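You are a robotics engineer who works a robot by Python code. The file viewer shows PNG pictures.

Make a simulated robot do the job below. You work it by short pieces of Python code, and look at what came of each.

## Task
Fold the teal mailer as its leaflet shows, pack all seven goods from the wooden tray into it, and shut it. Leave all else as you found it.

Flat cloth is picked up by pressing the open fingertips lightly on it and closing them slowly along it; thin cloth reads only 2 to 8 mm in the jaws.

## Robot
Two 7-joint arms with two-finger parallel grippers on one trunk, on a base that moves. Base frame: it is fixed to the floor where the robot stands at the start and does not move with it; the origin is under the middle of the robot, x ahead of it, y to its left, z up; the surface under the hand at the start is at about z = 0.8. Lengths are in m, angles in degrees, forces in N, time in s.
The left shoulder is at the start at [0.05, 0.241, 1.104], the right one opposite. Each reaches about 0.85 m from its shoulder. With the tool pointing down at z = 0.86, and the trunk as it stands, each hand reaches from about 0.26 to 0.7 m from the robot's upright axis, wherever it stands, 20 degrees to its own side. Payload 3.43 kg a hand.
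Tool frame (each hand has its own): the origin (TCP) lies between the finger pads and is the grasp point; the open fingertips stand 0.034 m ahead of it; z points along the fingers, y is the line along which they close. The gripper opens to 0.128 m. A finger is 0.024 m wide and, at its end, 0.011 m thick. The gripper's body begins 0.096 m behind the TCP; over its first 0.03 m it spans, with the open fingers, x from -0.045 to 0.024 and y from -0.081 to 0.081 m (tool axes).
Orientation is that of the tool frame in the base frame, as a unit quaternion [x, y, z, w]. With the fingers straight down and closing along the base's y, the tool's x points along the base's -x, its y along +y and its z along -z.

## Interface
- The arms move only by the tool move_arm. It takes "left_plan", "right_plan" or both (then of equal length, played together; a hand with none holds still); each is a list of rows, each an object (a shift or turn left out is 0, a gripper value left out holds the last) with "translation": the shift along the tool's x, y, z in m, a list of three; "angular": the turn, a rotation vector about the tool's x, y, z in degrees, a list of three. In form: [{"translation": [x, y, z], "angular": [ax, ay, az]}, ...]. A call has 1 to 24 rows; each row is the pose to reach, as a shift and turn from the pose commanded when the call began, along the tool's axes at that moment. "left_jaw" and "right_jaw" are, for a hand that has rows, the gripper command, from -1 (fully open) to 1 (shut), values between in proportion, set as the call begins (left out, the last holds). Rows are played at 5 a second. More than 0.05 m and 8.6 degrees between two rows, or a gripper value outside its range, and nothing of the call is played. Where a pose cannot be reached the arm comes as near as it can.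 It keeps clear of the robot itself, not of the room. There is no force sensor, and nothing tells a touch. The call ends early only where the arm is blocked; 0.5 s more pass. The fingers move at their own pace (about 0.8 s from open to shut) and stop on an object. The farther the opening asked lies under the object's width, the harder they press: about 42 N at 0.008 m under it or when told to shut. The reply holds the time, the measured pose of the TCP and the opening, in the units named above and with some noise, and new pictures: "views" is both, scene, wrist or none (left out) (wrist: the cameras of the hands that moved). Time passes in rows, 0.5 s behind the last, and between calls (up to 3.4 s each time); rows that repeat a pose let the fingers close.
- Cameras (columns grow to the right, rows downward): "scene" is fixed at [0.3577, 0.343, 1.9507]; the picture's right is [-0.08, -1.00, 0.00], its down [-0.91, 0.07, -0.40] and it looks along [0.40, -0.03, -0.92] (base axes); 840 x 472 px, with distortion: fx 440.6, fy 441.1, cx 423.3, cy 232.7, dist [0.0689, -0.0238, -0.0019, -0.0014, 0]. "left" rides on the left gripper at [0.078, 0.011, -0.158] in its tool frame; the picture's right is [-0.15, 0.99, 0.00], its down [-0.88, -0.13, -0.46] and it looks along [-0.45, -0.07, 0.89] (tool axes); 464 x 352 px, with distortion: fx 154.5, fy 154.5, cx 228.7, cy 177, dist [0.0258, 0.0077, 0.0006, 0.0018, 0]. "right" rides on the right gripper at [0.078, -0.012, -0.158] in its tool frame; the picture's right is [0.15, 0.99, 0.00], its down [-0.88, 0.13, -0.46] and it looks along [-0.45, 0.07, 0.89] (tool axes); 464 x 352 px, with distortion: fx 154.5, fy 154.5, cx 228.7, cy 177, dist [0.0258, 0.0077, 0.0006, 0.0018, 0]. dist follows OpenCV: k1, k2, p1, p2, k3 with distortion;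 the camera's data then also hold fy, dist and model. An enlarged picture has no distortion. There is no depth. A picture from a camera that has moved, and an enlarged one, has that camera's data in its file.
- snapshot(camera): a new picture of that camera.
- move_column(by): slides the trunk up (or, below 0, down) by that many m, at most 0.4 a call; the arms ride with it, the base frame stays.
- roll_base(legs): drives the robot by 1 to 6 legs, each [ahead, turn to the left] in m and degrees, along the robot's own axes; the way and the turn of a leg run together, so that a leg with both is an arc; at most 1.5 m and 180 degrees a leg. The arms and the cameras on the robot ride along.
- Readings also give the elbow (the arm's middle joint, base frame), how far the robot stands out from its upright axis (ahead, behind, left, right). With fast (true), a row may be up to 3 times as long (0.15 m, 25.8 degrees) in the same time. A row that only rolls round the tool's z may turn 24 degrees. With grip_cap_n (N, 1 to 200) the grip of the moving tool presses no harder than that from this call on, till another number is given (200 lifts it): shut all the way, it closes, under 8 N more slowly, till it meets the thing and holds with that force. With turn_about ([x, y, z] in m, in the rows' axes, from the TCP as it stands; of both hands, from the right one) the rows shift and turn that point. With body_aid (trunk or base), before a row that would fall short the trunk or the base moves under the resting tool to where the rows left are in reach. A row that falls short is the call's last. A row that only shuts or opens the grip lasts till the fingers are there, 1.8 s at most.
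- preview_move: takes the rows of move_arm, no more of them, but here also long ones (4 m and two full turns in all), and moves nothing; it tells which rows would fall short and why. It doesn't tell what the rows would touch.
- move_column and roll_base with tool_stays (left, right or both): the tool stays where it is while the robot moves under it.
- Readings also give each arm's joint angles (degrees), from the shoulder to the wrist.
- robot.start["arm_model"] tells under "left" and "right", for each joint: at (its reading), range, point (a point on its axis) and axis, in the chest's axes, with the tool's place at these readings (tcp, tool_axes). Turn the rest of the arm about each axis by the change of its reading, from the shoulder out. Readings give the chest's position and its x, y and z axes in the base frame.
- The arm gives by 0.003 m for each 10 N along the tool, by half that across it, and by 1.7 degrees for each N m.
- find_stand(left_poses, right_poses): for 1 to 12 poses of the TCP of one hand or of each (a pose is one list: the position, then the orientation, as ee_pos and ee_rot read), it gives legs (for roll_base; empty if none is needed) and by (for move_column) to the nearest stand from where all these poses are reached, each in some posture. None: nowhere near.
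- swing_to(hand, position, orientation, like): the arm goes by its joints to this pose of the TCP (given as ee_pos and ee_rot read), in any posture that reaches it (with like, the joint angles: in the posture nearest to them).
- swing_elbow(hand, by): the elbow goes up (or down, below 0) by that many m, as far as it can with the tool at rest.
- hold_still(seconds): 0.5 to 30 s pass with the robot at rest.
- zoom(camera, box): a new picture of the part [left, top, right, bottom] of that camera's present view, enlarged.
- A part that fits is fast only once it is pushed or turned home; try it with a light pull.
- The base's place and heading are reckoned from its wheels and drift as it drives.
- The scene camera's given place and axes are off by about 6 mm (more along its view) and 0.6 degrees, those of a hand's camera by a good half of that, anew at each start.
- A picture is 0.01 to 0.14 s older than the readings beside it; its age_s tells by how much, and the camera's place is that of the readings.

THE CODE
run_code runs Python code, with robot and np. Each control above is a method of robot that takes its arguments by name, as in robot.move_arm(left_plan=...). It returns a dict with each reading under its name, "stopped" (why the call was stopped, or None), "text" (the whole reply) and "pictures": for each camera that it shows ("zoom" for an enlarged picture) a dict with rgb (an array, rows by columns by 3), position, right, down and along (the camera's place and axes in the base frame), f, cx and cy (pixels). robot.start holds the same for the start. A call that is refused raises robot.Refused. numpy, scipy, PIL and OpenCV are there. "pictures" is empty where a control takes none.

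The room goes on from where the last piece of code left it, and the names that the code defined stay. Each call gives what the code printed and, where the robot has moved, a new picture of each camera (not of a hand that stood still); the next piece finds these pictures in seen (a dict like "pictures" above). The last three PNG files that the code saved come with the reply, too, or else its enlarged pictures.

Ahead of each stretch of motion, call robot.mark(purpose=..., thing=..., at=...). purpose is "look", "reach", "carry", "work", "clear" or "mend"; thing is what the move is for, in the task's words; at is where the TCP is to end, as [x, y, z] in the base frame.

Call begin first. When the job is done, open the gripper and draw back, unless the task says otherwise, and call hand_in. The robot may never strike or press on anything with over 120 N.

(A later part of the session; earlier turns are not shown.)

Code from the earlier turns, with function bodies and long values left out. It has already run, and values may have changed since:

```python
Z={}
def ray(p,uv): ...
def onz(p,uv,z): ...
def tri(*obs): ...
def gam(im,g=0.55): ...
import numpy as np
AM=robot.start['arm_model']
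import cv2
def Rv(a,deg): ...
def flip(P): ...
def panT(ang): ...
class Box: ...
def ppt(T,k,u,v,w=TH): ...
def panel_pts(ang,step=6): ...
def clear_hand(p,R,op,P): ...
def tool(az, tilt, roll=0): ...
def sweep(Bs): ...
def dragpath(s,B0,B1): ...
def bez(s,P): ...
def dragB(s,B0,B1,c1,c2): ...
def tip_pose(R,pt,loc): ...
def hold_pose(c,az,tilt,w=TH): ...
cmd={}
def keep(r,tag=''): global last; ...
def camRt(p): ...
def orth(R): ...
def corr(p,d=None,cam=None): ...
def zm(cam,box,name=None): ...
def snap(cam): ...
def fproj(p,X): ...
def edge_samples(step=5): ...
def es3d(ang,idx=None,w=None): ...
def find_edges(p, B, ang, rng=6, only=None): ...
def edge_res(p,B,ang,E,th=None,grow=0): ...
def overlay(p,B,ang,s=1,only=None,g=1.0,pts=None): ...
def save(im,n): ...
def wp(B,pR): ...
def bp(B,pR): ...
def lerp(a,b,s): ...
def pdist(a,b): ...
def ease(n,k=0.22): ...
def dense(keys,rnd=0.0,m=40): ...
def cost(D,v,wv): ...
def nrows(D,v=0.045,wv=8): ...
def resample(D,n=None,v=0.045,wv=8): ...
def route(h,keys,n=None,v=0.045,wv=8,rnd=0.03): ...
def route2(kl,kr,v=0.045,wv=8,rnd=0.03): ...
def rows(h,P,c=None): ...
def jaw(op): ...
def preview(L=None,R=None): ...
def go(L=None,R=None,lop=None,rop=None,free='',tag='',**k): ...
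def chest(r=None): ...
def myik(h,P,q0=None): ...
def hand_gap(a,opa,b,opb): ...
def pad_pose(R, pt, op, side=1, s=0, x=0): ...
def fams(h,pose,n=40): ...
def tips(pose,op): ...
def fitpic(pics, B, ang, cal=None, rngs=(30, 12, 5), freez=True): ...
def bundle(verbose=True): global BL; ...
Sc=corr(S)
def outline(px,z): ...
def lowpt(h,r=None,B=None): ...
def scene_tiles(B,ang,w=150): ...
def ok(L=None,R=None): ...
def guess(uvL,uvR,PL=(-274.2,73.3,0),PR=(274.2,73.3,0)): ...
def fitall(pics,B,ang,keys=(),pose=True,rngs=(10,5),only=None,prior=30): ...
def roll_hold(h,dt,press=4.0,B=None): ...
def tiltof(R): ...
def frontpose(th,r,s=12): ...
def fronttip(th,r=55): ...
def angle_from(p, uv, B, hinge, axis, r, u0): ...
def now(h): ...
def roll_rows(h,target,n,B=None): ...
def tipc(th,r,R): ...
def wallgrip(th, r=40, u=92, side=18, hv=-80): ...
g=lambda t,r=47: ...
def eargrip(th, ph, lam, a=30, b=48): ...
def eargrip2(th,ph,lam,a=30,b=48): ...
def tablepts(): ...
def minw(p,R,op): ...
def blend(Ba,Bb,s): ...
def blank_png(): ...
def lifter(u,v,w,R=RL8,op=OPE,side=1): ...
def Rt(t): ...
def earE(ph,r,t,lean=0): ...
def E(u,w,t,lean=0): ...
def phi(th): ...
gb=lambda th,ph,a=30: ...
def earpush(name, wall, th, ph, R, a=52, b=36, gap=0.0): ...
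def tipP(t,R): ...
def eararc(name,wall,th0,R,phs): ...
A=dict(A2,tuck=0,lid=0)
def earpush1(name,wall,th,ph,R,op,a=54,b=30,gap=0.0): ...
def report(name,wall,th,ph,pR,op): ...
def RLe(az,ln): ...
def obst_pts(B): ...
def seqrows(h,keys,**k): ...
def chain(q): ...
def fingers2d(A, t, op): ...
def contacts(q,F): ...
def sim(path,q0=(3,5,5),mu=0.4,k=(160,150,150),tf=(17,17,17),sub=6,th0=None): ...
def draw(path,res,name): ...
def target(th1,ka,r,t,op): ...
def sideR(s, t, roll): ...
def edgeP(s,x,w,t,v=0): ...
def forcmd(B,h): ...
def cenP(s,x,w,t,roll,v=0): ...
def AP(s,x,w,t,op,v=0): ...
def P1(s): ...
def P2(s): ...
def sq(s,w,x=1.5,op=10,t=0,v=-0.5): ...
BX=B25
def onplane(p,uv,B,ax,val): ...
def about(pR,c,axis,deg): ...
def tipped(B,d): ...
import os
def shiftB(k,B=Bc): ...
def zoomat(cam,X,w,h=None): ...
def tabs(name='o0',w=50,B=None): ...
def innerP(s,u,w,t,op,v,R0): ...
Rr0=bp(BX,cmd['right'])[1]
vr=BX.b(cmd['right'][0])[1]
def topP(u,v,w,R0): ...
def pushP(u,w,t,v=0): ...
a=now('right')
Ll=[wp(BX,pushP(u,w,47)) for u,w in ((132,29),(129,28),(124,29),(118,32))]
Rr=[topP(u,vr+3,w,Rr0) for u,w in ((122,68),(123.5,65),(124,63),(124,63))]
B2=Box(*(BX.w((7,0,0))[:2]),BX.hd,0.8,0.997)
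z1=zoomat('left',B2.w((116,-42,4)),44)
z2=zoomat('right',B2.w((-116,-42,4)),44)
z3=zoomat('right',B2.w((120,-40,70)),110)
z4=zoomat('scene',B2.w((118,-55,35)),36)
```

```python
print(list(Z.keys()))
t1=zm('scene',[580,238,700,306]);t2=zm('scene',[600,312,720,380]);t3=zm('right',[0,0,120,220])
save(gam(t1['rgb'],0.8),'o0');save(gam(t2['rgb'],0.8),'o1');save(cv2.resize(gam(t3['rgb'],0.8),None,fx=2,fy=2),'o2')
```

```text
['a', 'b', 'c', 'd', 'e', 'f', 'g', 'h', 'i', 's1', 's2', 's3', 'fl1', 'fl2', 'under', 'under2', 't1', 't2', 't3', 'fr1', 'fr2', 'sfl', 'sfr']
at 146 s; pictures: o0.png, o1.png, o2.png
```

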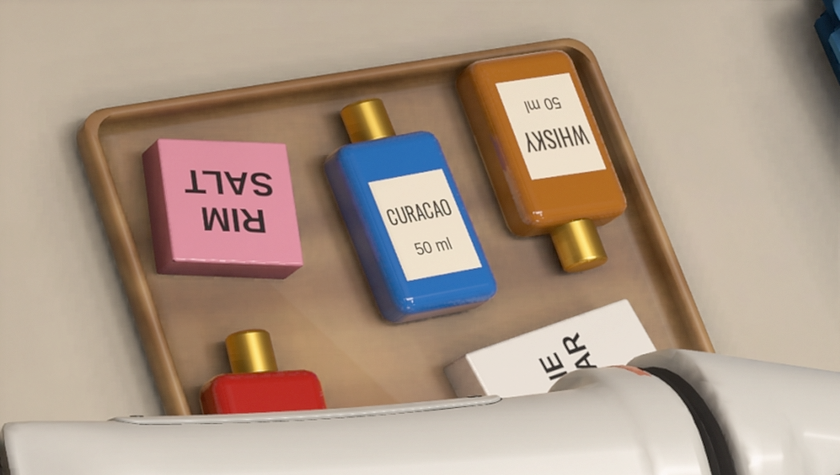

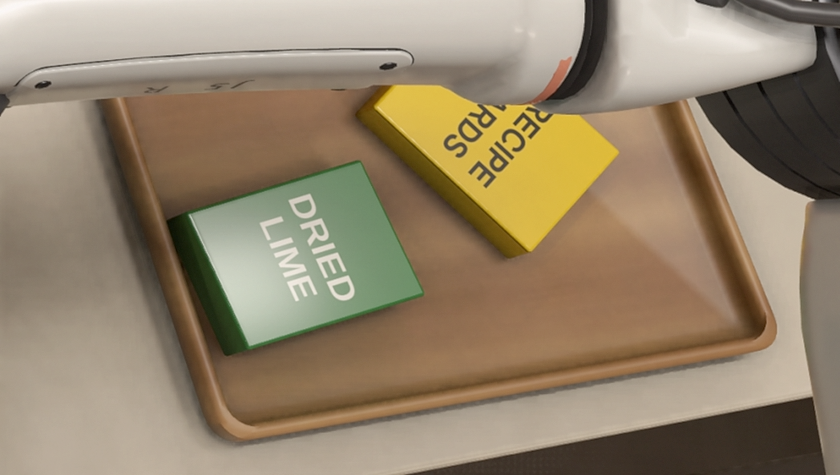

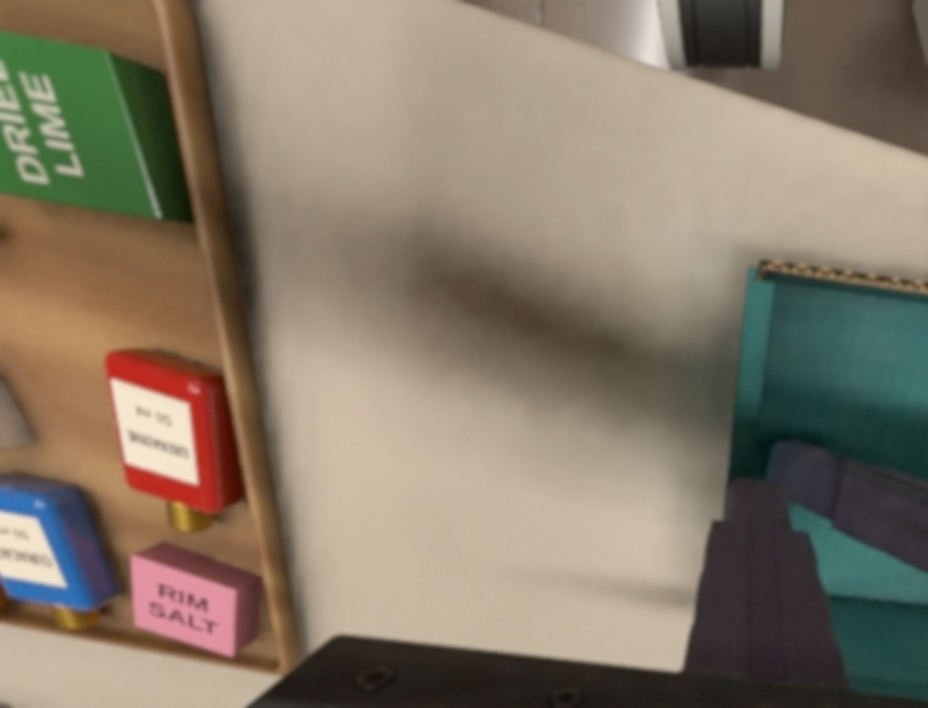

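```python
c1,c2,c3=corr(t1),corr(t2),corr(t3)
def h2(x,y): return ((x+0.5)/2-0.5,(y+0.5)/2-0.5)
for n,a,b in [('lime nl',(c2,(246,349)),(c3,h2(108,55))),('lime fl',(c2,(189,214)),(c3,h2(160,218))),('lime fl bot',(c2,(168,219)),(c3,h2(193,220))),
  ('salt nr',(c1,(302,264)),(c3,h2(131,558))),('salt nl',(c1,(172,259)),(c3,h2(238,592))),('salt fl',(c1,(159,139)),(c3,h2(234,655))),('salt fr',(c1,(286,144)),(c3,h2(134,617))),('salt nl bot',(c1,(157,273)),(c3,h2(262,577))),
  ('cur label nl',(c1,(406,281)),(c3,h2(48,518))),('cur label fl',(c1,(369,181)),(c3,h2(66,585))),('rim corner',(c1,(95,117)),(c3,h2(291,668)))]:
    X,r=tri(a,b);print(n,np.round(X,4),np.round(r[0]*1000,1))
for k in ('t1','t2','t3'):
    print(k,Z[k]['rgb'].shape,Z[k]['position'],Z[k].get('cam'))
save(gam(Z['t1']['rgb'],0.8),'o0');save(gam(Z['t2']['rgb'],0.8),'o1');save(gam(Z['t3']['rgb'],0.8),'o2')
```

```text
lime nl [ 0.4641 -0.1878  0.8222] 0.4
lime fl [ 0.5116 -0.1803  0.82  ] 0.0
lime fl bot [ 0.5109 -0.1771  0.8098] 0.8
salt nr [ 0.6814 -0.2147  0.8226] 0.4
salt nl [ 0.6874 -0.167   0.8199] 0.4
salt fl [ 0.7359 -0.1735  0.8191] 0.3
salt fr [ 0.7309 -0.2257  0.8153] 1.4
salt nl bot [ 0.6868 -0.167   0.8041] 0.4
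cur label nl [ 0.6734 -0.2542  0.8188] 0.8
cur label fl [ 0.712  -0.2493  0.8224] 0.3
rim corner [ 0.752 -0.156  0.804] 1.7
t1 (475, 840, 3) [0.3577 0.343  1.9507] None
t2 (475, 840, 3) [0.3577 0.343  1.9507] None
t3 (475, 840, 3) [0.3577 0.343  1.9507] None
at 146 s; pictures: o0.png, o1.png, o2.png
```

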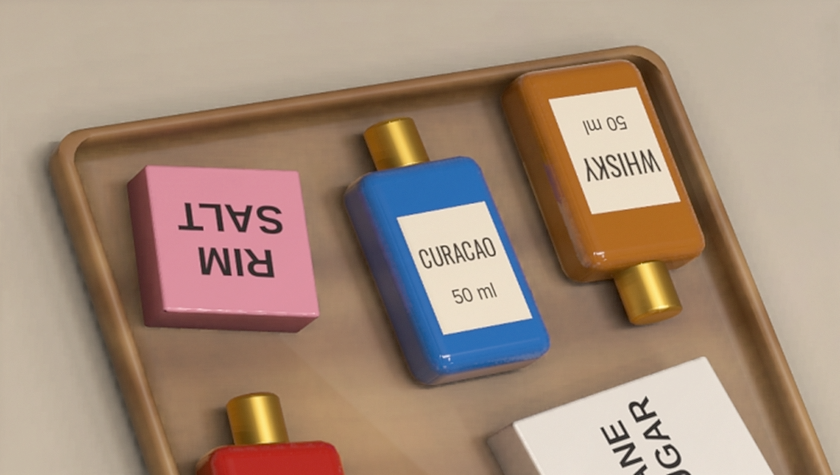

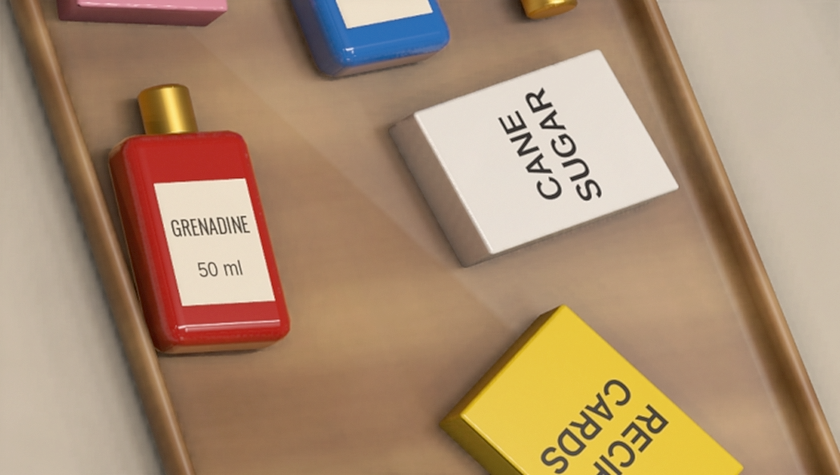

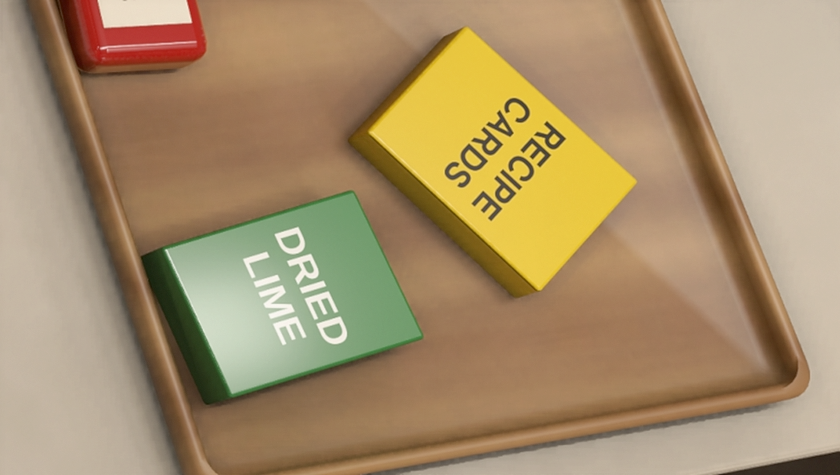

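```python
T1,T2,T3=[corr(Z[k],cam='scene') for k in ('t1','t2','t3')]
def hgt(p,top,bot,zb=0.8035):
    b=onz(p,bot,zb);o,v=ray(p,top);t=((b-o)[:2]@v[:2])/(v[:2]@v[:2]);return (o+v*t)[2]
print('salt',hgt(T1,(162,312),(145,326)),hgt(T1,(146,166),(128,181)),hgt(T1,(319,316),(299,332)))
print('sugar',hgt(T2,(414,113),(389,128)),hgt(T2,(493,253),(466,267)))
print('cards',hgt(T3,(368,132),(349,141)),hgt(T3,(540,291),(518,298)))
print('lime',hgt(T3,(166,248),(142,256)),hgt(T3,(231,398),(207,405)))
G={}
def rect(n,p,px,z):
    P=np.array([onz(p,q,z)[:2] for q in px]);c=P.mean(0);e1=(P[1]-P[0]+P[2]-P[3])/2;e2=(P[3]-P[0]+P[2]-P[1])/2
    a=(np.degrees(np.arctan2(*e1[::-1]))+np.degrees(np.arctan2(*e2[::-1]))+90)/2
    print(n,np.round(c,4),'e1 %.1f @%.1f'%(np.linalg.norm(e1)*1000,np.degrees(np.arctan2(*e1[::-1]))),'e2 %.1f @%.1f'%(np.linalg.norm(e2)*1000,np.degrees(np.arctan2(*e2[::-1]))));G[n]=P
rect('salt',T1,[(162,312),(146,166),(298,171),(319,316)],0.8205)
rect('sugar',T2,[(493,253),(414,113),(599,50),(679,188)],0.822)
rect('cards',T3,[(540,291),(368,132),(466,27),(637,182)],0.818)
rect('lime',T3,[(231,398),(166,248),(354,191),(423,339)],0.822)
rect('curL',T1,[(443,335),(398,217),(486,201),(532,319)],0.8215)
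rect('whiL',T1,[(591,214),(550,98),(637,86),(680,203)],0.8215)
rect('greL',T2,[(182,306),(154,183),(246,179),(275,301)],0.8215)
def ortho(ps,z,x0=0.41,x1=0.79,y0=-0.41,y1=-0.12,s=2.6):
    xs=x1-np.arange(int((x1-x0)*1000*s))/s/1000;ys=y1-np.arange(int((y1-y0)*1000*s))/s/1000
    X=np.stack(np.broadcast_arrays(xs[:,None],ys[None,:],z),-1);out=np.zeros(X.shape,np.uint8)
    for p in ps:
        q=fproj(p,X.reshape(-1,3)).reshape(X.shape[:2]+(2,)).astype(np.float32);H,W=p['rgb'].shape[:2]
        m=(q[...,0]>0)&(q[...,0]<W-1)&(q[...,1]>0)&(q[...,1]<H-1);im=cv2.remap(gam(p['rgb'],0.8),q[...,0],q[...,1],cv2.INTER_LINEAR);out[m]=im[m]
    for x in np.arange(0.42,x1,0.02): cv2.line(out,(0,int((x1-x)*1000*s)),(12,int((x1-x)*1000*s)),(255,255,255));cv2.putText(out,'%.2f'%x,(14,int((x1-x)*1000*s)+4),0,0.35,(255,0,0))
    for y in np.arange(-0.4,y1,0.02): cv2.line(out,(int((y1-y)*1000*s),0),(int((y1-y)*1000*s),12),(255,255,255));cv2.putText(out,'%.2f'%y,(int((y1-y)*1000*s)-16,24),0,0.35,(255,0,0))
    return out
save(ortho([T1,T3,T2],0.8125),'o0');blank_png();save(np.zeros((8,8,3),np.uint8),'none2')
```

```text
salt 0.8181156314667528 0.8185843410360361 0.8195389467121512
sugar 0.8213072350699795 0.8218049310226216
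cards 0.8172588963269989 0.8175141102815269
lime 0.8218251291239509 0.8213302872001358
salt [ 0.7083 -0.1943] e1 49.3 @-6.7 e2 49.5 @-95.7
sugar [ 0.627  -0.3078] e1 49.2 @15.0 e2 68.6 @-75.7
cards [ 0.5339 -0.3007] e1 69.2 @37.4 e2 53.6 @-52.7
lime [ 0.4945 -0.2175] e1 49.2 @10.9 e2 68.3 @-78.2
curL [ 0.6939 -0.2664] e1 40.3 @5.9 e2 30.0 @-83.6
whiL [ 0.7301 -0.3256] e1 40.6 @3.4 e2 29.8 @-86.2
greL [ 0.6047 -0.1925] e1 40.2 @-1.0 e2 30.2 @-91.1
at 146 s; pictures: o0.png, none.png, none2.png
```

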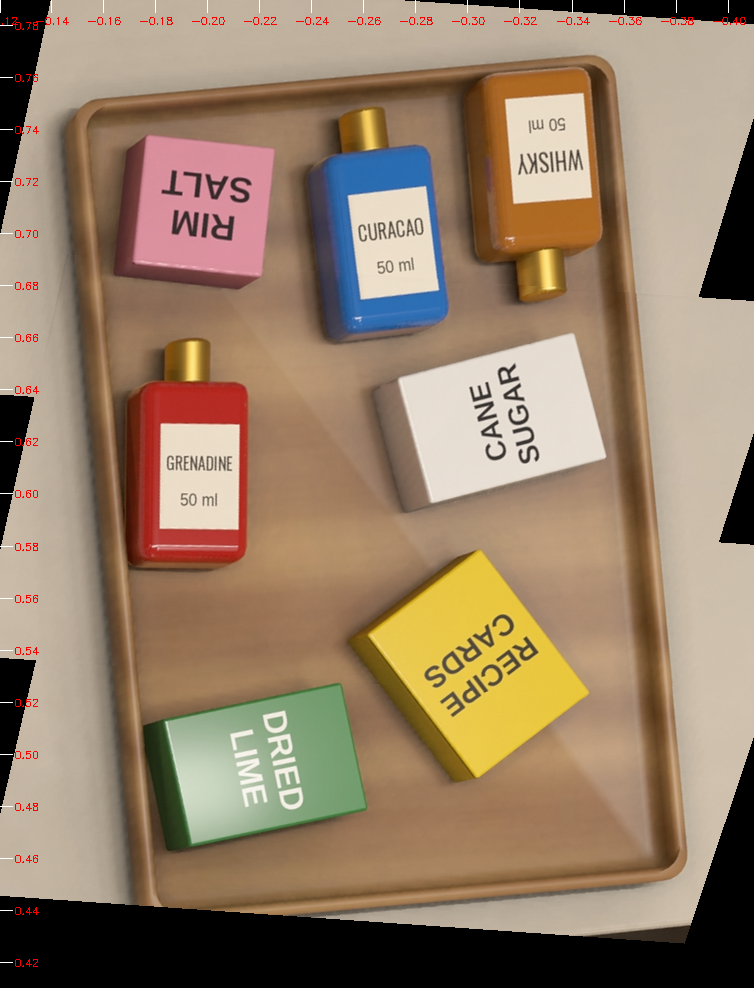

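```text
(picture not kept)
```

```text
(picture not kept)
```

```python
s1=zm('left',[0,130,160,290]);s2=zm('scene',[640,0,840,180])
save(cv2.resize(gam(s1['rgb'],0.6),None,fx=2,fy=2),'o0');save(gam(s2['rgb'],0.7),'o1');blank_png()
for z in (1.0,1.1,1.2,1.3):
    print(z,[np.round(onz(Sc,q,z)[:2],3) for q in ((186,214),(420,183),(640,150),(838,121))])
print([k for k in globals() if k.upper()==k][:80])
print(sorted(os.listdir('pics'))[:12],len(os.listdir('pics')))
```

```text
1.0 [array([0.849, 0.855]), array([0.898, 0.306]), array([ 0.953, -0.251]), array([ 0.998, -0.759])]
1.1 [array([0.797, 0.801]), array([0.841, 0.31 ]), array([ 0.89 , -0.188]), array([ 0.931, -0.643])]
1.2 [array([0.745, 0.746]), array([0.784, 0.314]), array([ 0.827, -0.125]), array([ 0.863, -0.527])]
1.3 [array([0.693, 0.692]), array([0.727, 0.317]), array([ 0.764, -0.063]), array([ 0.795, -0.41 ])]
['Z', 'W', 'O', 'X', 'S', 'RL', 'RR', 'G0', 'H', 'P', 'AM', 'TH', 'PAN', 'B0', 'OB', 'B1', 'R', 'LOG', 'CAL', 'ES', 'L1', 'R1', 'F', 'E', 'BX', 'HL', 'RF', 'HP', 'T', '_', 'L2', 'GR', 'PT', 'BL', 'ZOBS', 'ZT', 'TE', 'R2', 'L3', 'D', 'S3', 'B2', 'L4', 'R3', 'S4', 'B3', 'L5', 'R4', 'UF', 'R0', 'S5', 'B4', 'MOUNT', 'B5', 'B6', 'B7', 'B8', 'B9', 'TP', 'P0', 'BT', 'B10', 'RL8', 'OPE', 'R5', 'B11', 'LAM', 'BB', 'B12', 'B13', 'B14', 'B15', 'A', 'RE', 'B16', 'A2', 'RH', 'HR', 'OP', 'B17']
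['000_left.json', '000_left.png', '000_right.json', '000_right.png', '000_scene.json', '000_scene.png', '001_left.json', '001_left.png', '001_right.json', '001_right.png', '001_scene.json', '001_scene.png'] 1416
at 146 s; pictures: o0.png, o1.png, none.png
```

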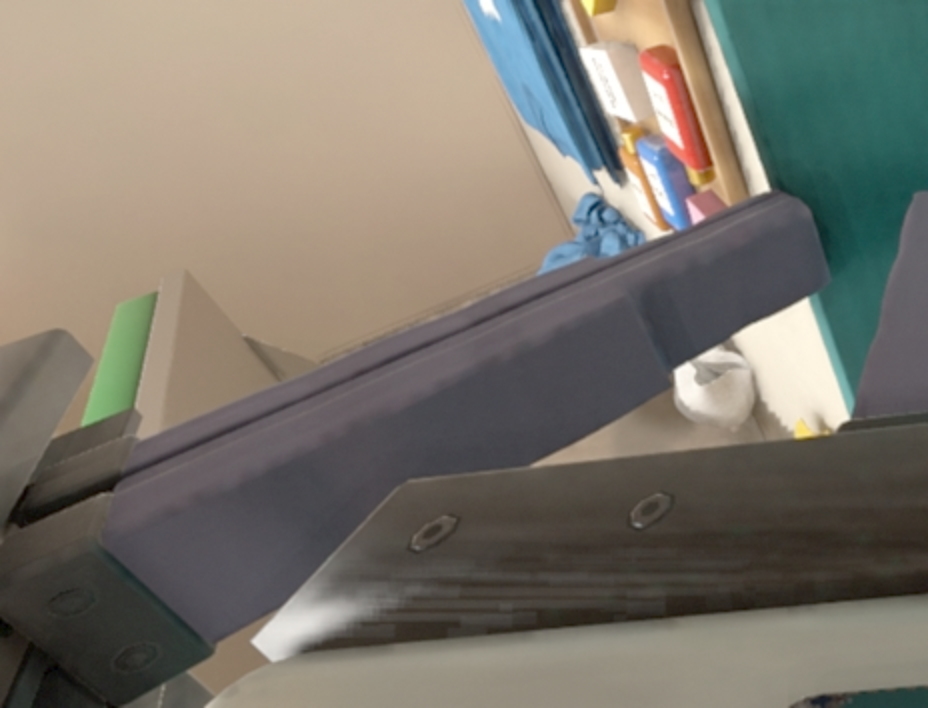

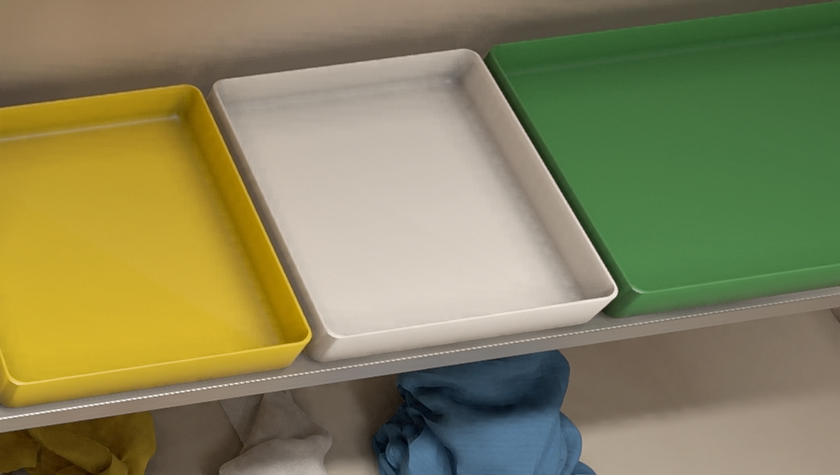

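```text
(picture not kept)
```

```python
def lineplane(p,a,b,q,c):
    o,v1=ray(p,a);_,v2=ray(p,b);n=np.cross(v1,v2);o2,v=ray(q,c);return o2+v*((o-o2)@n)/(v@n)
for c in ((185,272),(163,425)): print('shelf low',np.round(lineplane(corr(s2),(0,430),(840,298),corr(s1),h2(*c)),3))
for c in ((160,285),(138,420)): print('shelf top',np.round(lineplane(corr(s2),(0,418),(840,287),corr(s1),h2(*c)),3))
# rim of tray, left side: top centre line
s3=zm('left',[95,125,145,185]);save(cv2.resize(gam(s3['rgb'],0.7),None,fx=2,fy=2),'o0')
s4=zm('right',[20,90,100,200]);save(cv2.resize(gam(s4['rgb'],0.8),None,fx=2,fy=2),'o1');blank_png()
```

```text
shelf low [ 0.922 -0.868  1.185]
shelf low [ 0.886 -0.535  1.183]
shelf top [ 0.919 -0.851  1.204]
shelf top [ 0.889 -0.563  1.2  ]
at 146 s; pictures: o0.png, o1.png, none.png
```

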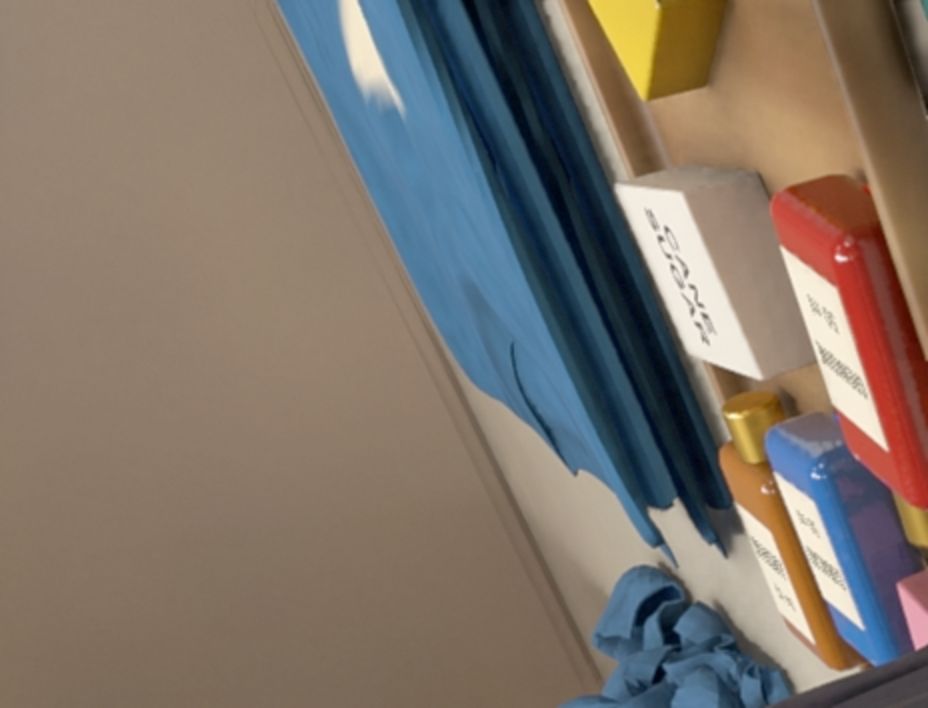

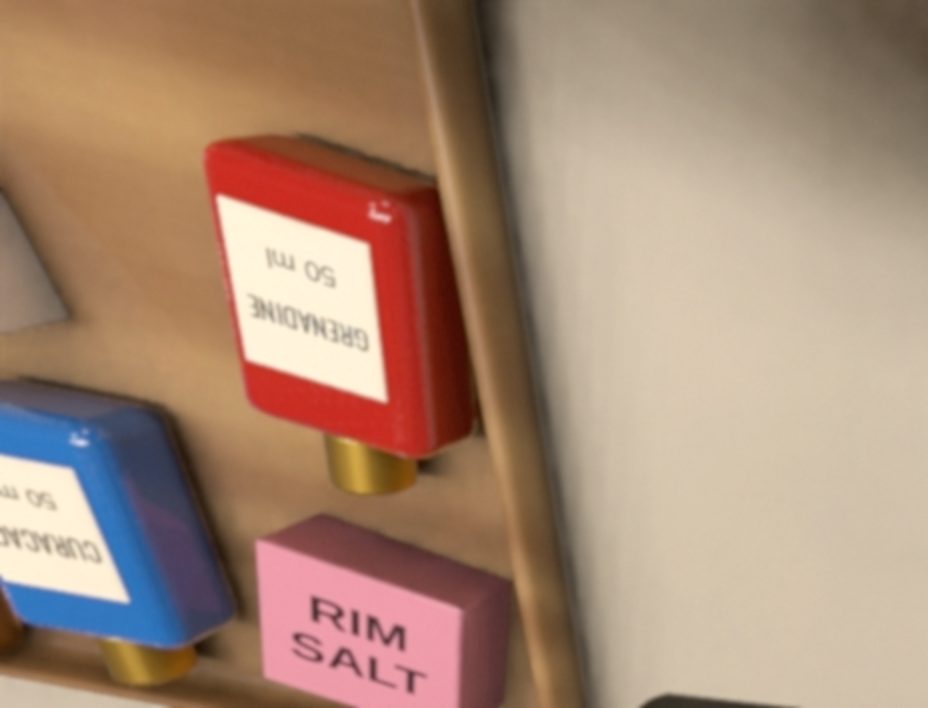

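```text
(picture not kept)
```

```python
for c in ((813,0),(926,362)): print('rim L',np.round(lineplane(T2,(40,0),(192,474),corr(s3),h2(*c)),4))
for c in ((411,0),(533,700)): print('rim R',np.round(lineplane(T2,(40,0),(192,474),corr(s4),h2(*c)),4))
for a,b in (((182,306),(368,241)),((154,183),(386,402)),((246,179),(247,361)),((275,301),(217,194))):
    X,r=tri((T2,a),(corr(s4),h2(*b)));print('gren label',np.round(X,4),round(r[0]*1000,1))
for a,b in (((182,306),(836,281)),((154,183),(887,450)),((275,301),(779,245))):
    X,r=tri((T2,a),(corr(s3),h2(*b)));print('gren label L',np.round(X,4),round(r[0]*1000,1))
for a,b in (((493,253),(684,192)),((414,113),(760,378)),((679,188),(616,183))):
    X,r=tri((T2,a),(corr(s3),h2(*b)));print('sugar L',np.round(X,4),round(r[0]*1000,1))
print(np.round(onz(corr(s4),h2(480,0),0.8),4),np.round(onz(T2,(13,10),0.8),4))
```

```text
rim L [ 0.5242 -0.17    0.8172]
rim L [ 0.5993 -0.1634  0.8185]
rim R [ 0.531  -0.1726  0.8103]
rim R [ 0.7208 -0.1561  0.8132]
gren label [ 0.5846 -0.1768  0.8222] 0.2
gren label [ 0.6248 -0.1765  0.8237] 0.2
gren label [ 0.6241 -0.206   0.8245] 0.6
gren label [ 0.5841 -0.2063  0.8233] 0.1
gren label L [ 0.5825 -0.1748  0.8276] 1.3
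gren label L [ 0.6228 -0.1751  0.8282] 0.9
gren label L [ 0.5826 -0.204   0.8283] 0.4
sugar L [ 0.5936 -0.2793  0.8254] 0.6
sugar L [ 0.6403 -0.266   0.8265] 1.0
sugar L [ 0.6104 -0.3452  0.8256] 0.6
[ 0.5287 -0.1668  0.8   ] [ 0.6924 -0.1544  0.8   ]
at 146 s; pictures: none, as the robot has not moved
```

```python
print(np.array(AM['right']['range']).tolist(),np.array(AM['left']['range']).tolist())
def clawR(s,t=45,rho=40,yaw=0):
    t,rho=np.radians([t,rho]);z=np.array([-s*np.sin(t),0,-np.cos(t)]);y0=np.array([0,1.,0]);nu=np.array([-s*np.cos(t),0,np.sin(t)])
    x=-np.sin(rho)*y0+np.cos(rho)*nu;return Rv((0,0,s),yaw)@np.stack([x,np.cross(z,x),z],1)
def fcorners(R,op,near=True):
    sg=-np.sign(R[1,1]) if near else np.sign(R[1,1])
    return np.array([[x,sg*(op/2+t),34.] for x in(-12,12) for t in (0,11)])
def lidA(dl,ph,tk=0): return {**A,'lid':dl+90-A['back'],'dustL':ph,'dustR':ph,'tuck':tk}
def clawP(s,dl,ph,d,r,R,op,gap=0):
    T=panT(lidA(dl,ph));k='dustR' if s>0 else 'dustL';n=T[k][0][:,2]
    pt=ppt(T,k,s*(112.7+d),153.3+r,-gap);C=fcorners(R,op)@R.T;c=C[np.argmax(C@n)]
    return pt-c,R
B2=Box(*(BX.w((7,0,0))[:2]),BX.hd,0.8,0.997)
for s,h in ((-1,'left'),(1,'right')):
    R=clawR(s);ks=[clawP(s,dl,ph,50,108,R,62) for dl,ph in ((0,1),(8,30),(10,60),(10,95),(25,98),(40,98),(54,96))]
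    W_=[wp(B2,k) for k in ks]
    P=dense([cmd[h],W_[0]],0,10)+W_
    print(h,np.round([k[0] for k in ks]));print(np.round(myik(h,P)[-7:]).astype(int))
    for k,(dl,ph) in zip(ks,((0,1),(8,30),(10,60),(10,95),(25,98),(40,98),(54,96))):
        pp=panel_pts(lidA(dl,ph),4);print(dl,ph,{n:clear_hand(k[0],k[1],62,pp[n]) for n in ('lid','tuck','dustR' if s>0 else 'dustL','stripR' if s>0 else 'stripL')})
```

```text
[[-66.0, 170.0], [-23.0, 147.0], [-147.0, 147.0], [2.0, 144.0], [-164.0, 164.0], [-115.0, 115.0], [-172.0, 172.0]] [[-66.0, 170.0], [-23.0, 147.0], [-147.0, 147.0], [2.0, 144.0], [-164.0, 164.0], [-115.0, 115.0], [-172.0, 172.0]]
left [[-174.  123.  219.]
 [-168.   84.  215.]
 [-150.   62.  210.]
 [-126.   46.  204.]
 [-124.   23.  183.]
 [-124.    7.  157.]
 [-125.   -3.  130.]]
[[  91   21  -61   28  110 -103   58    0    0]
 [  85   33  -60   54  115  -98   69    0    0]
 [  83   37  -61   65  117  -93   75    0    0]
 [  81   39  -61   73  117  -90   79    0    0]
 [  77   43  -60   82  117  -86   81    0    0]
 [  72   46  -60   87  116  -83   81    0    0]
 [  68   48  -59   90  114  -81   80    0    0]]
0 1 {'lid': (45.9, 'f+0'), 'tuck': (62.2, 'f-0'), 'dustL': (1.5, 'f+0'), 'stripL': (110.5, 'f+0')}
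8 30 {'lid': (37.9, 'f-0'), 'tuck': (44.8, 'f-0'), 'dustL': (2.1, 'f+0'), 'stripL': (101.6, 'f+0')}
10 60 {'lid': (18.3, 'f-0'), 'tuck': (25.2, 'f-0'), 'dustL': (1.6, 'f+0'), 'stripL': (90.5, 'f+0')}
10 95 {'lid': (2.0, 'f-0'), 'tuck': (6.2, 'f-0'), 'dustL': (2.2, 'f+0'), 'stripL': (79.8, 'f+0')}
25 98 {'lid': (5.7, 'f-0'), 'tuck': (22.0, 'f-0'), 'dustL': (2.2, 'f+0'), 'stripL': (58.9, 'f+0')}
40 98 {'lid': (5.1, 'f-0'), 'tuck': (39.2, 'f-1'), 'dustL': (2.2, 'f+0'), 'stripL': (32.9, 'f+0')}
54 96 {'lid': (-0.3, 'f-0'), 'tuck': (49.5, 'f+1'), 'dustL': (2.1, 'f+0'), 'stripL': (6.0, 'f+0')}
right [[174. 123. 219.]
 [168.  84. 215.]
 [150.  62. 210.]
 [126.  46. 204.]
 [124.  23. 183.]
 [124.   7. 157.]
 [125.  -3. 130.]]
[[ 92  47 -78  74 -56  77 -95   0   0]
 [ 91  53 -77  87 -57  73 -89   0   0]
 [ 90  54 -76  93 -59  70 -84   0   0]
 [ 89  53 -76  98 -61  67 -80   0   0]
 [ 86  55 -76 104 -64  63 -77   0   0]
 [ 82  57 -76 109 -67  60 -76   0   0]
 [ 77  59 -76 111 -70  57 -77   0   0]]
0 1 {'lid': (45.9, 'f-0'), 'tuck': (62.2, 'f+0'), 'dustR': (1.7, 'f-0'), 'stripR': (110.5, 'f-0')}
8 30 {'lid': (37.9, 'f+0'), 'tuck': (44.8, 'f+0'), 'dustR': (2.4, 'f-0'), 'stripR': (101.6, 'f-0')}
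10 60 {'lid': (18.4, 'f+0'), 'tuck': (25.2, 'f+0'), 'dustR': (1.6, 'f-0'), 'stripR': (90.5, 'f-0')}
10 95 {'lid': (2.1, 'f+0'), 'tuck': (6.2, 'f+0'), 'dustR': (2.6, 'f-0'), 'stripR': (79.8, 'f-0')}
25 98 {'lid': (5.4, 'f+0'), 'tuck': (22.0, 'f+0'), 'dustR': (2.6, 'f-0'), 'stripR': (58.9, 'f-0')}
40 98 {'lid': (4.9, 'f+0'), 'tuck': (39.2, 'f+1'), 'dustR': (2.5, 'f-0'), 'stripR': (32.9, 'f-0')}
54 96 {'lid': (0.1, 'f+0'), 'tuck': (49.5, 'f-1'), 'dustR': (2.4, 'f-0'), 'stripR': (6.0, 'f-0')}
at 146 s; pictures: none, as the robot has not moved
```

```python
def toolW(c,tilt=0):
    c=np.radians(c);x=np.array([np.cos(c),np.sin(c),0]);z=np.array([0,0,-1.]);R=np.stack([x,np.cross(z,x),z],1);return R@Rv((0,1,0),tilt)
def tipW(x,y,z,c,tilt=0):
    R=toolW(c,tilt);return (np.array([x,y,z])-R[:,2]*0.034,R)
def chk(P,op,B,ang,label=''):
    allP=np.vstack(list(panel_pts(ang).values()));print(label,[clear_hand(*bp(B,r),op,allP) for r in P])
BX=B2
kr=[wp(BX,(np.array([117,0,100+34.]),Rr0)),tipW(0.57,-0.08,0.915,189),tipW(0.672,-0.262,0.895,186),tipW(0.680,-0.267,0.865,186)]
kl=[wp(BX,k) for k in (pushP(40,75,46),pushP(-70,150,45),(np.array([-235,15,225.]),clawR(-1)))]
Ll,Rr=route2(kl,kr,v=0.045,wv=8,rnd=0.04);print(len(Ll))
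chk(Ll,1,BX,A,'L');chk(Rr,58,BX,A,'R');print([hand_gap(a,1,b,58)[0] for a,b in zip(Ll,Rr)])
print(ok(Ll,Rr));print(np.round(myik('right',Rr)[[0,-1]]),np.round(myik('left',Ll)[[0,-1]]))
```

```text
14
L [(18.1, 'f-0'), (34.7, 'f+0'), (33.7, 'body'), (37.2, 'mot'), (39.0, 'mot'), (41.2, 'mot'), (54.8, 'mot'), (67.2, 'f-0'), (64.6, 'f-0'), (62.4, 'f-0'), (60.5, 'f-0'), (61.0, 'f-0'), (64.6, 'f-0'), (67.7, 'f-0')]
R [(22.0, 'f-0'), (29.8, 'f+0'), (28.8, 'f+0'), (41.0, 'f+0'), (55.0, 'mot'), (67.0, 'body'), (80.3, 'body'), (103.0, 'body'), (132.2, 'body'), (164.2, 'body'), (196.7, 'body'), (223.2, 'body'), (233.3, 'body'), (235.3, 'body')]
[6.5, 34.2, 73.3, 138.8, 207.9, 272.5, 323.7, 373.4, 424.8, 477.5, 531.1, 576.3, 600.0, 608.9]
True
[[ 102.   29.  -98.   98.  -80.   86. -103.    0.    0.]
 [  97.   67.  -95.   80.  -87.   93. -153.    0.    0.]] [[ 60.  25. -64.  90.  95. -66.  44.   0.   0.]
 [ 85.  50. -64.  69. 124. -98.  70.   0.   0.]]
at 146 s; pictures: scene
```

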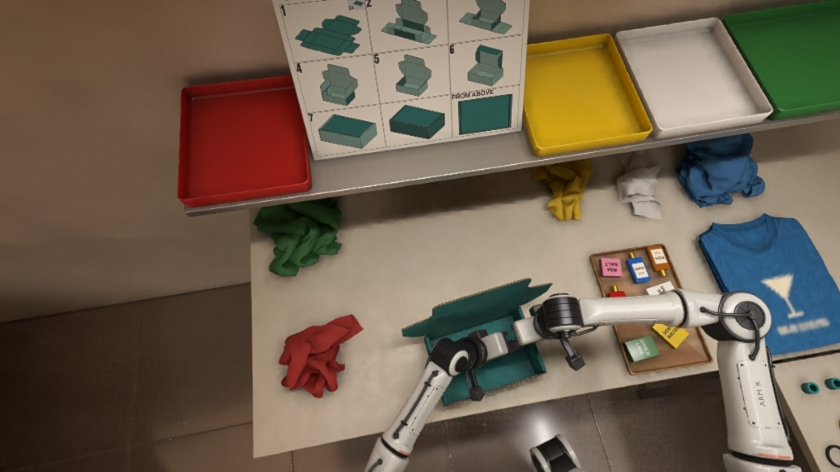

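```python
robot.mark(purpose='clear',thing='side walls of the mailer',at=[float(x) for x in Rr[1][0]])
go(Ll[:2],Rr[:2],tag='off')
robot.mark(purpose='reach',thing='curacao bottle',at=[0.680,-0.267,0.8415])
go(Ll[2:],Rr[2:],lop=62,rop=56,tag='hover1')
zr=zm('right',[130,50,330,215]);save(cv2.resize(gam(zr['rgb'],0.8),None,fx=2,fy=2),'o0')
zs=zm('scene',[400,270,570,410]);save(gam(zs['rgb'],0.7),'o1');blank_png()
```

```text
L * box [45.8 -1.1 63.3] err [ 1.  -1.1 -4.7] [0.19 0.68 0.13] op 0.1 q [ 61  28 -63  92  96 -68  44]
R * box [124.   -0.8 127.8] err [ 0.2 -1.4 -0.6] [-0.11  0.01  0.23] op 0.5 q [ 101   30  -94   98  -80   91 -104]
["left joints allow a turn about the tool's z of: [210.0, -130.0]", "right joints allow a turn about the tool's z of: [300.0, -70.0]"]
L * box [-236.7   13.2  220.9] err [-1.7 -1.8 -4.1] [0.27 0.59 0.11] op 62.3 q [  79   49  -54   70  118 -101   71]
R * box [477.9  84.2 100.8] err [-2.3  0.6  1.5] [ 0.08 -0.24  0.19] op 56.0 q [  97   67  -94   80  -88   92 -153]
["left joints allow a turn about the tool's z of: [240.0, -100.0]", "right joints allow a turn about the tool's z of: [320.0, -20.0]"]
at 149 s; pictures: scene, right, left, o0.png, o1.png, none.png
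```

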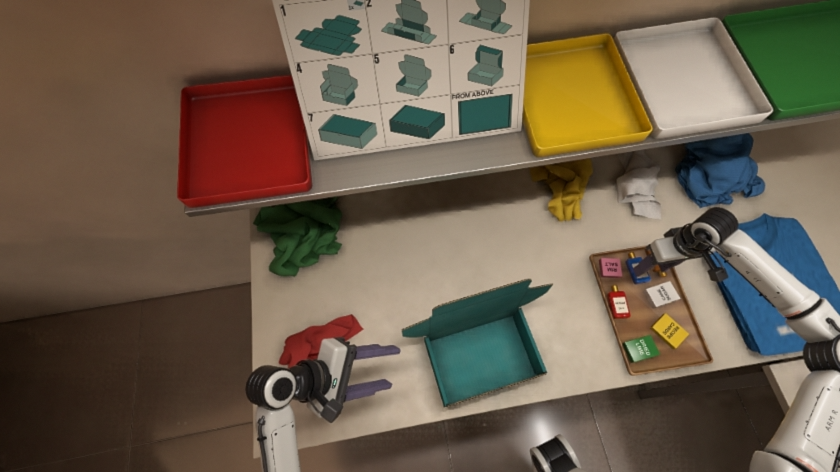

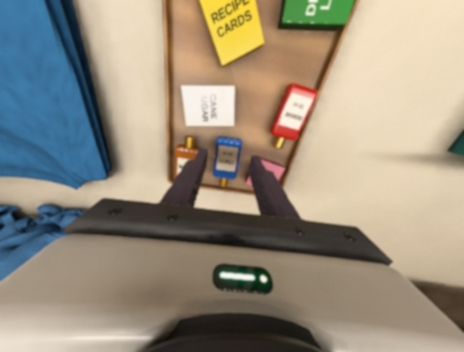

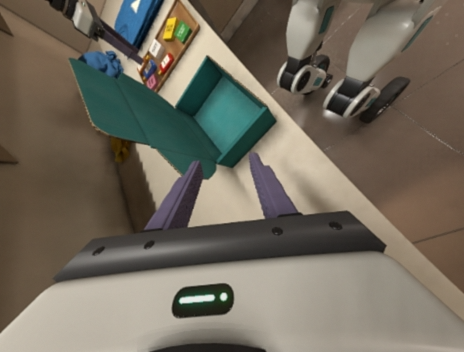

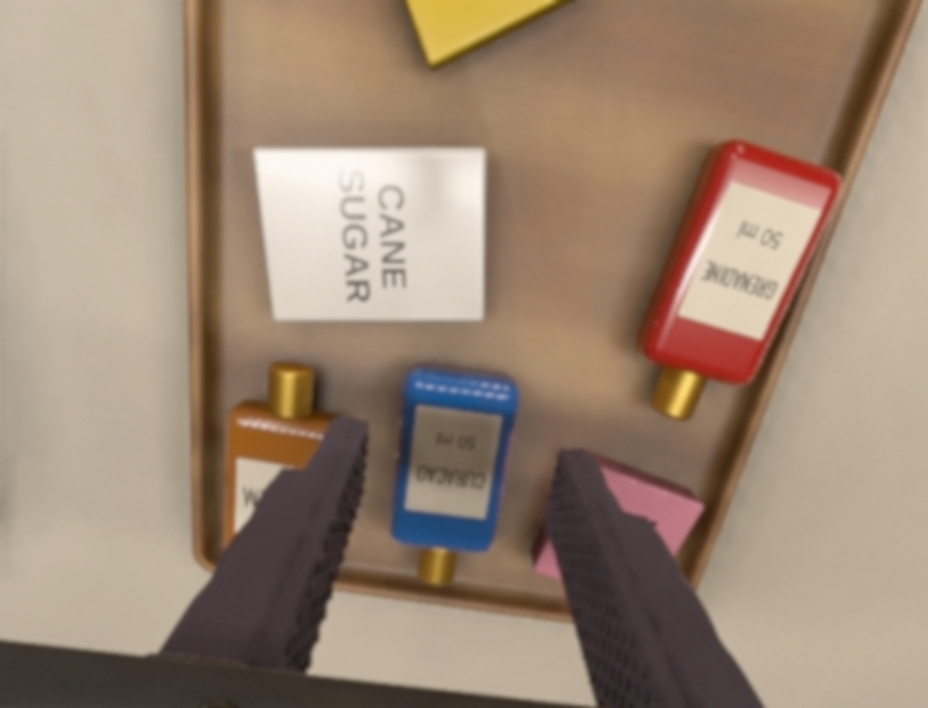

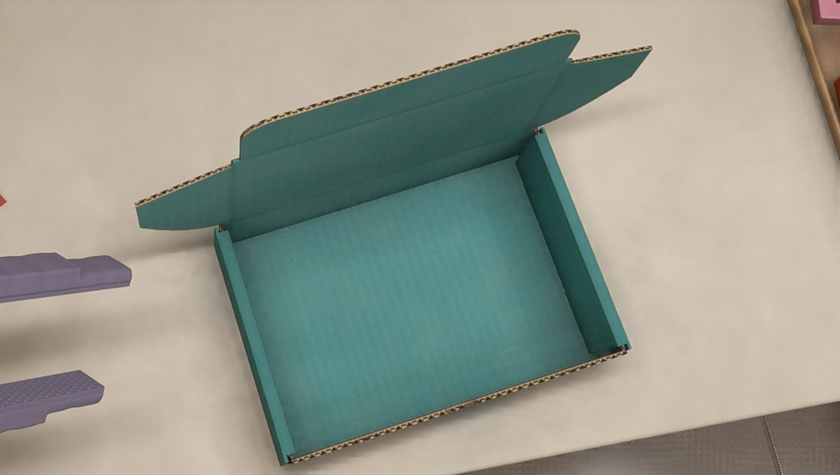

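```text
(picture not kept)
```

```python
cr=corr(zr)
def H2(L): return [h2(*q) for q in L]
for a,b in zip([(443,335),(398,217),(486,201),(532,319)],[(505,413),(488,520),(405,513),(416,405)]):
    X,r=tri((T1,a),(cr,h2(*b)));print('cur',np.round(X,4),round(r[0]*1000,1))
for a,b in zip([(493,253),(414,113),(599,50),(679,188)],[(486,149),(484,321),(275,320),(254,149)]):
    X,r=tri((T2,a),(cr,h2(*b)));print('sug',np.round(X,4),round(r[0]*1000,1))
rect('curR',cr,H2([(505,413),(488,520),(405,513),(416,405)]),0.823)
rect('sugR',cr,H2([(486,149),(484,321),(275,320),(254,149)]),0.821)
rect('greR',cr,H2([(825,207),(766,341),(678,317),(733,181)]),0.823)
print('cur body',[np.round(onz(cr,h2(*q),0.818),4) for q in ((401,430),(515,430),(460,369),(440,550),(437,584))])
print('gre',[np.round(onz(cr,h2(*q),0.816),4) for q in ((790,153),(672,420))])
print('whi',[np.round(onz(cr,h2(*q),0.818),4) for q in ((227,460),(291,362))],'rim',[np.round(onz(cr,h2(*q),0.812),4) for q in ((191,460),(203,460),(193,550))])
print(np.round(lowpt('right',B=Box(0,0,90,0,1)),1), np.round(now('right')[0],4))
sa=zm('scene',[420,318,480,352]);sb=zm('scene',[495,295,555,329]);sc_=zm('scene',[425,380,485,414]);sd=zm('scene',[500,352,560,386])
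save(np.vstack([np.hstack([gam(z['rgb'],0.6)[:470] for z in zz]) for zz in ((sa,sb),(sc_,sd))]),'o0');blank_png();save(np.zeros((8,8,3),np.uint8),'none2')
```

```text
cur [ 0.671  -0.2526  0.8234] 0.7
cur [ 0.7111 -0.2474  0.8255] 0.1
cur [ 0.7158 -0.2782  0.8242] 1.0
cur [ 0.6759 -0.2837  0.8211] 0.2
sug [ 0.5945 -0.2807  0.8227] 0.2
sug [ 0.6423 -0.2681  0.822 ] 0.0
sug [ 0.66   -0.3363  0.8195] 0.1
sug [ 0.612  -0.3487  0.8199] 0.2
curR [ 0.6939 -0.2654] e1 42.2 @7.4 e2 31.7 @-80.7
sugR [ 0.6271 -0.3083] e1 49.7 @14.8 e2 70.1 @-75.5
greR [ 0.6038 -0.1902] e1 41.4 @0.1 e2 31.3 @-89.1
cur body [array([ 0.6875, -0.2869,  0.818 ]), array([ 0.677 , -0.2465,  0.818 ]), array([ 0.6606, -0.2716,  0.818 ]), array([ 0.7322, -0.2612,  0.818 ]), array([ 0.7478, -0.2586,  0.818 ])]
gre [array([ 0.5712, -0.1895,  0.816 ]), array([ 0.6594, -0.1915,  0.816 ])]
whi [array([ 0.7152, -0.3474,  0.818 ]), array([ 0.6731, -0.3293,  0.818 ])] rim [array([ 0.7214, -0.3623,  0.812 ]), array([ 0.7203, -0.3578,  0.812 ]), array([ 0.7608, -0.3586,  0.812 ])]
[[ 671.3 -293.9  866.6]
 [ 695.1 -291.3  866.6]
 [ 665.2 -238.2  866.4]
 [ 689.1 -235.6  866.4]] [ 0.6796 -0.2661  0.8996]
at 149 s; pictures: o0.png, none.png, none2.png
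```

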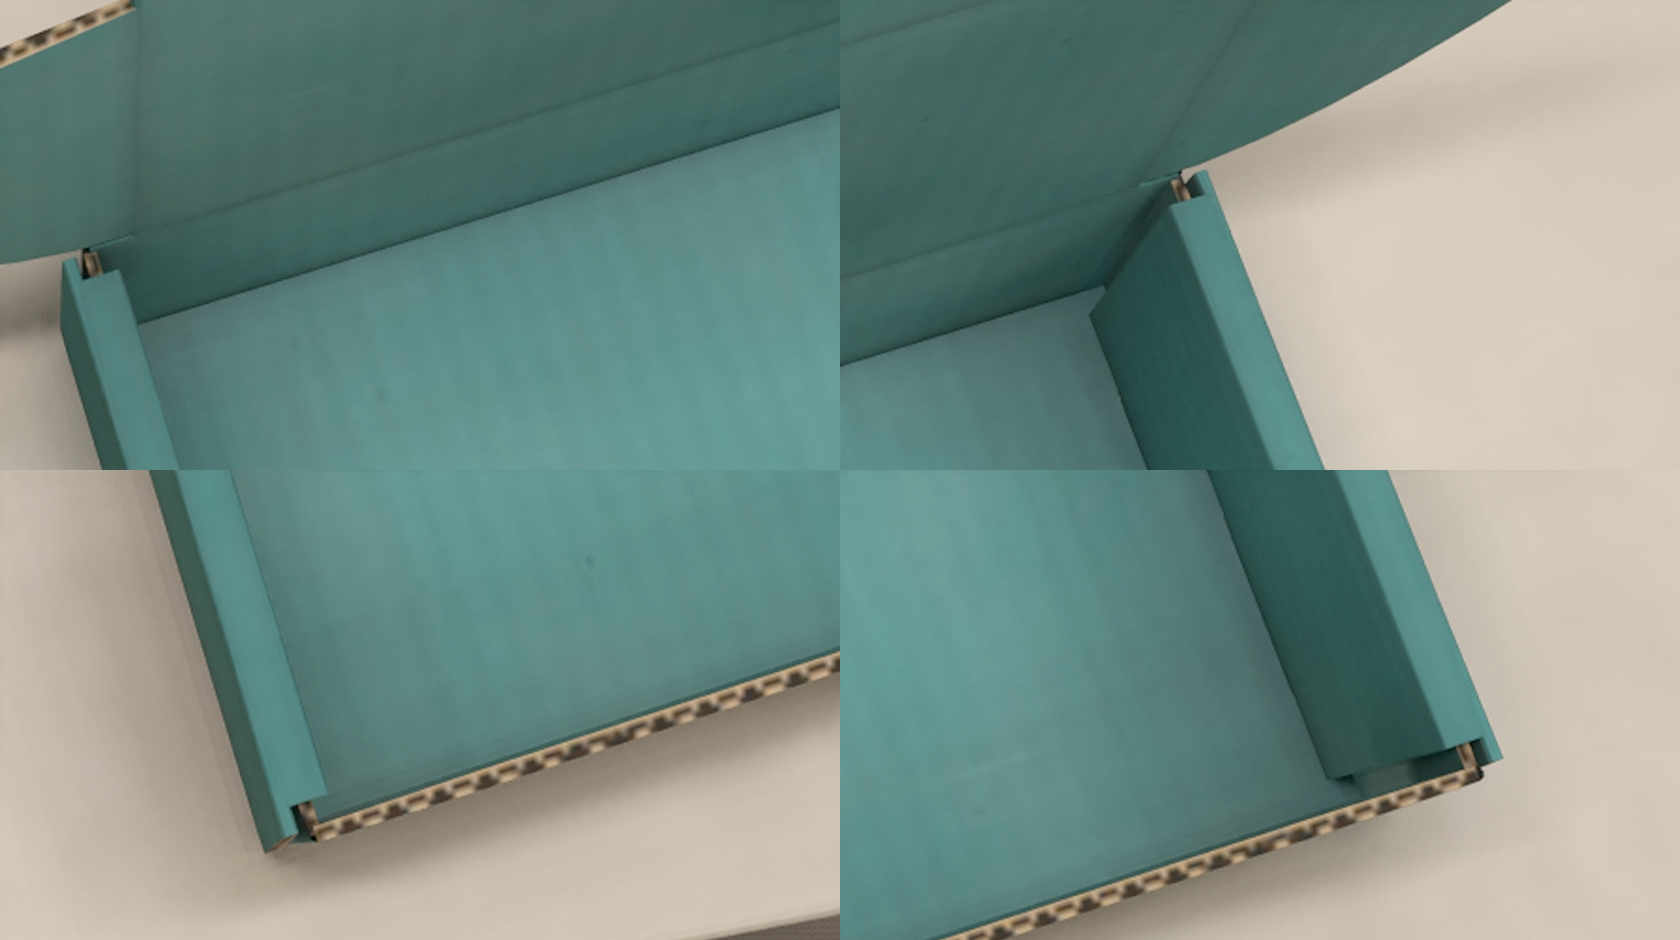

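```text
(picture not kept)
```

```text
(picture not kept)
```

```python
def boxfrom(obs,w=76):
    P=np.array([onz(corr(p),q,0.8+w/1000) for p,q in obs]);c=P.mean(0);e=(P[0]-P[2]+P[1]-P[3]);f=(P[1]-P[0]+P[3]-P[2])
    B=Box(c[0],c[1],(np.degrees(np.arctan2(e[1],e[0]))*1+2*(np.degrees(np.arctan2(f[1],f[0]))+90))/3,0.8,0.997);print(B,np.round(B.b(P),1).tolist());return B
BX=boxfrom([(sa,(120,270)),(sb,(331,205)),(sc_,(326,323)),(sd,(597,279))])
print(np.round(BX.b(onz(corr(sb),(263,287),0.803)),1),np.round(BX.b(onz(corr(sa),(140,324),0.803)),1),np.round(BX.b(onz(corr(sc_),(265,382),0.8)),1))
print('front wall top',np.round(BX.b(onz(corr(sc_),(316,362),0.8738)),1),np.round(BX.b(onz(corr(sd),(638,303),0.8738)),1))
Bn,An=fitall(scene_tiles(BX,A),BX,A,keys=('lid',),pose=False,only=('tuck','dustL','dustR'))
save(overlay(corr(zs),BX,An,g=0.7),'o0');blank_png();save(np.zeros((8,8,3),np.uint8),'none2')
```

```text
Box(0.4974,0.1801,12.83,0.8000,0.9970) [[-115.6, 75.8, 76.2], [116.3, 76.2, 76.2], [-115.8, -76.4, 76.2], [115.1, -75.7, 76.2]]
[119.1  77.3   3. ] [-110.    77.4    3. ] [-123.6  -80.7    0. ]
front wall top [-119.   -81.4   74. ] [120.8 -81.2  74. ]
Box(0.4974,0.1801,12.83,0.8000,0.9970) {'front': 88.0, 'back': 88.0, 'lid': -0.4, 'earBR': 90.0, 'earBL': 90.0, 'earFR': 90.0, 'earFL': 90.0, 'tuck': 0.0, 'dustR': -0.7, 'dustL': -1.4, 'outL': 90.0, 'stripL': 90.0, 'inL': 90.0, 'outR': 90.0, 'stripR': 90.0, 'inR': 90.0} res 1.35 {'tuck': 32, 'dustL': 14, 'dustR': 9}
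at 149 s; pictures: o0.png, none.png, none2.png
```

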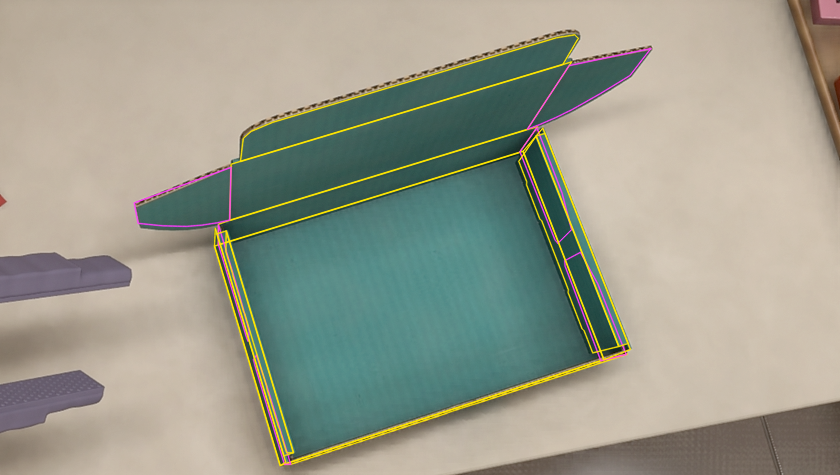

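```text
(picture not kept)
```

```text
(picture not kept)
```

```python
A=An
robot.mark(purpose='reach',thing='curacao bottle',at=[0.679,-0.268,0.840])
go(None,route('right',[tipW(0.679,-0.2680,0.806,187)],n=4),rop=52,tag='down1')
print(np.round(lowpt('right',B=Box(0,0,90,0,1)),1))
zr=zm('right',[160,100,300,215]);save(cv2.resize(gam(zr['rgb'],0.8),None,fx=1.5,fy=1.5),'o0');blank_png();save(np.zeros((8,8,3),np.uint8),'none2')
```

```text
L   box [-240.2   20.5  220.9] err [-1.8 -1.8 -4.1] [ 0.34  0.6  -0.03] op 62.3 q [  81   50  -57   70  119 -100   71]
R * box [476.3  77.3  40.3] err [-2.4 -0.5  0.2] [-0.04 -0.23  0.22] op 51.7 q [  93   67  -99   81  -88   84 -154]
["right joints allow a turn about the tool's z of: [320.0, -10.0]"]
[[ 669.4 -293.1  806.3]
 [ 693.2 -290.1  806.3]
 [ 662.9 -241.8  806.1]
 [ 686.7 -238.8  806.1]]
at 151 s; pictures: scene, right, o0.png, none.png, none2.png
```

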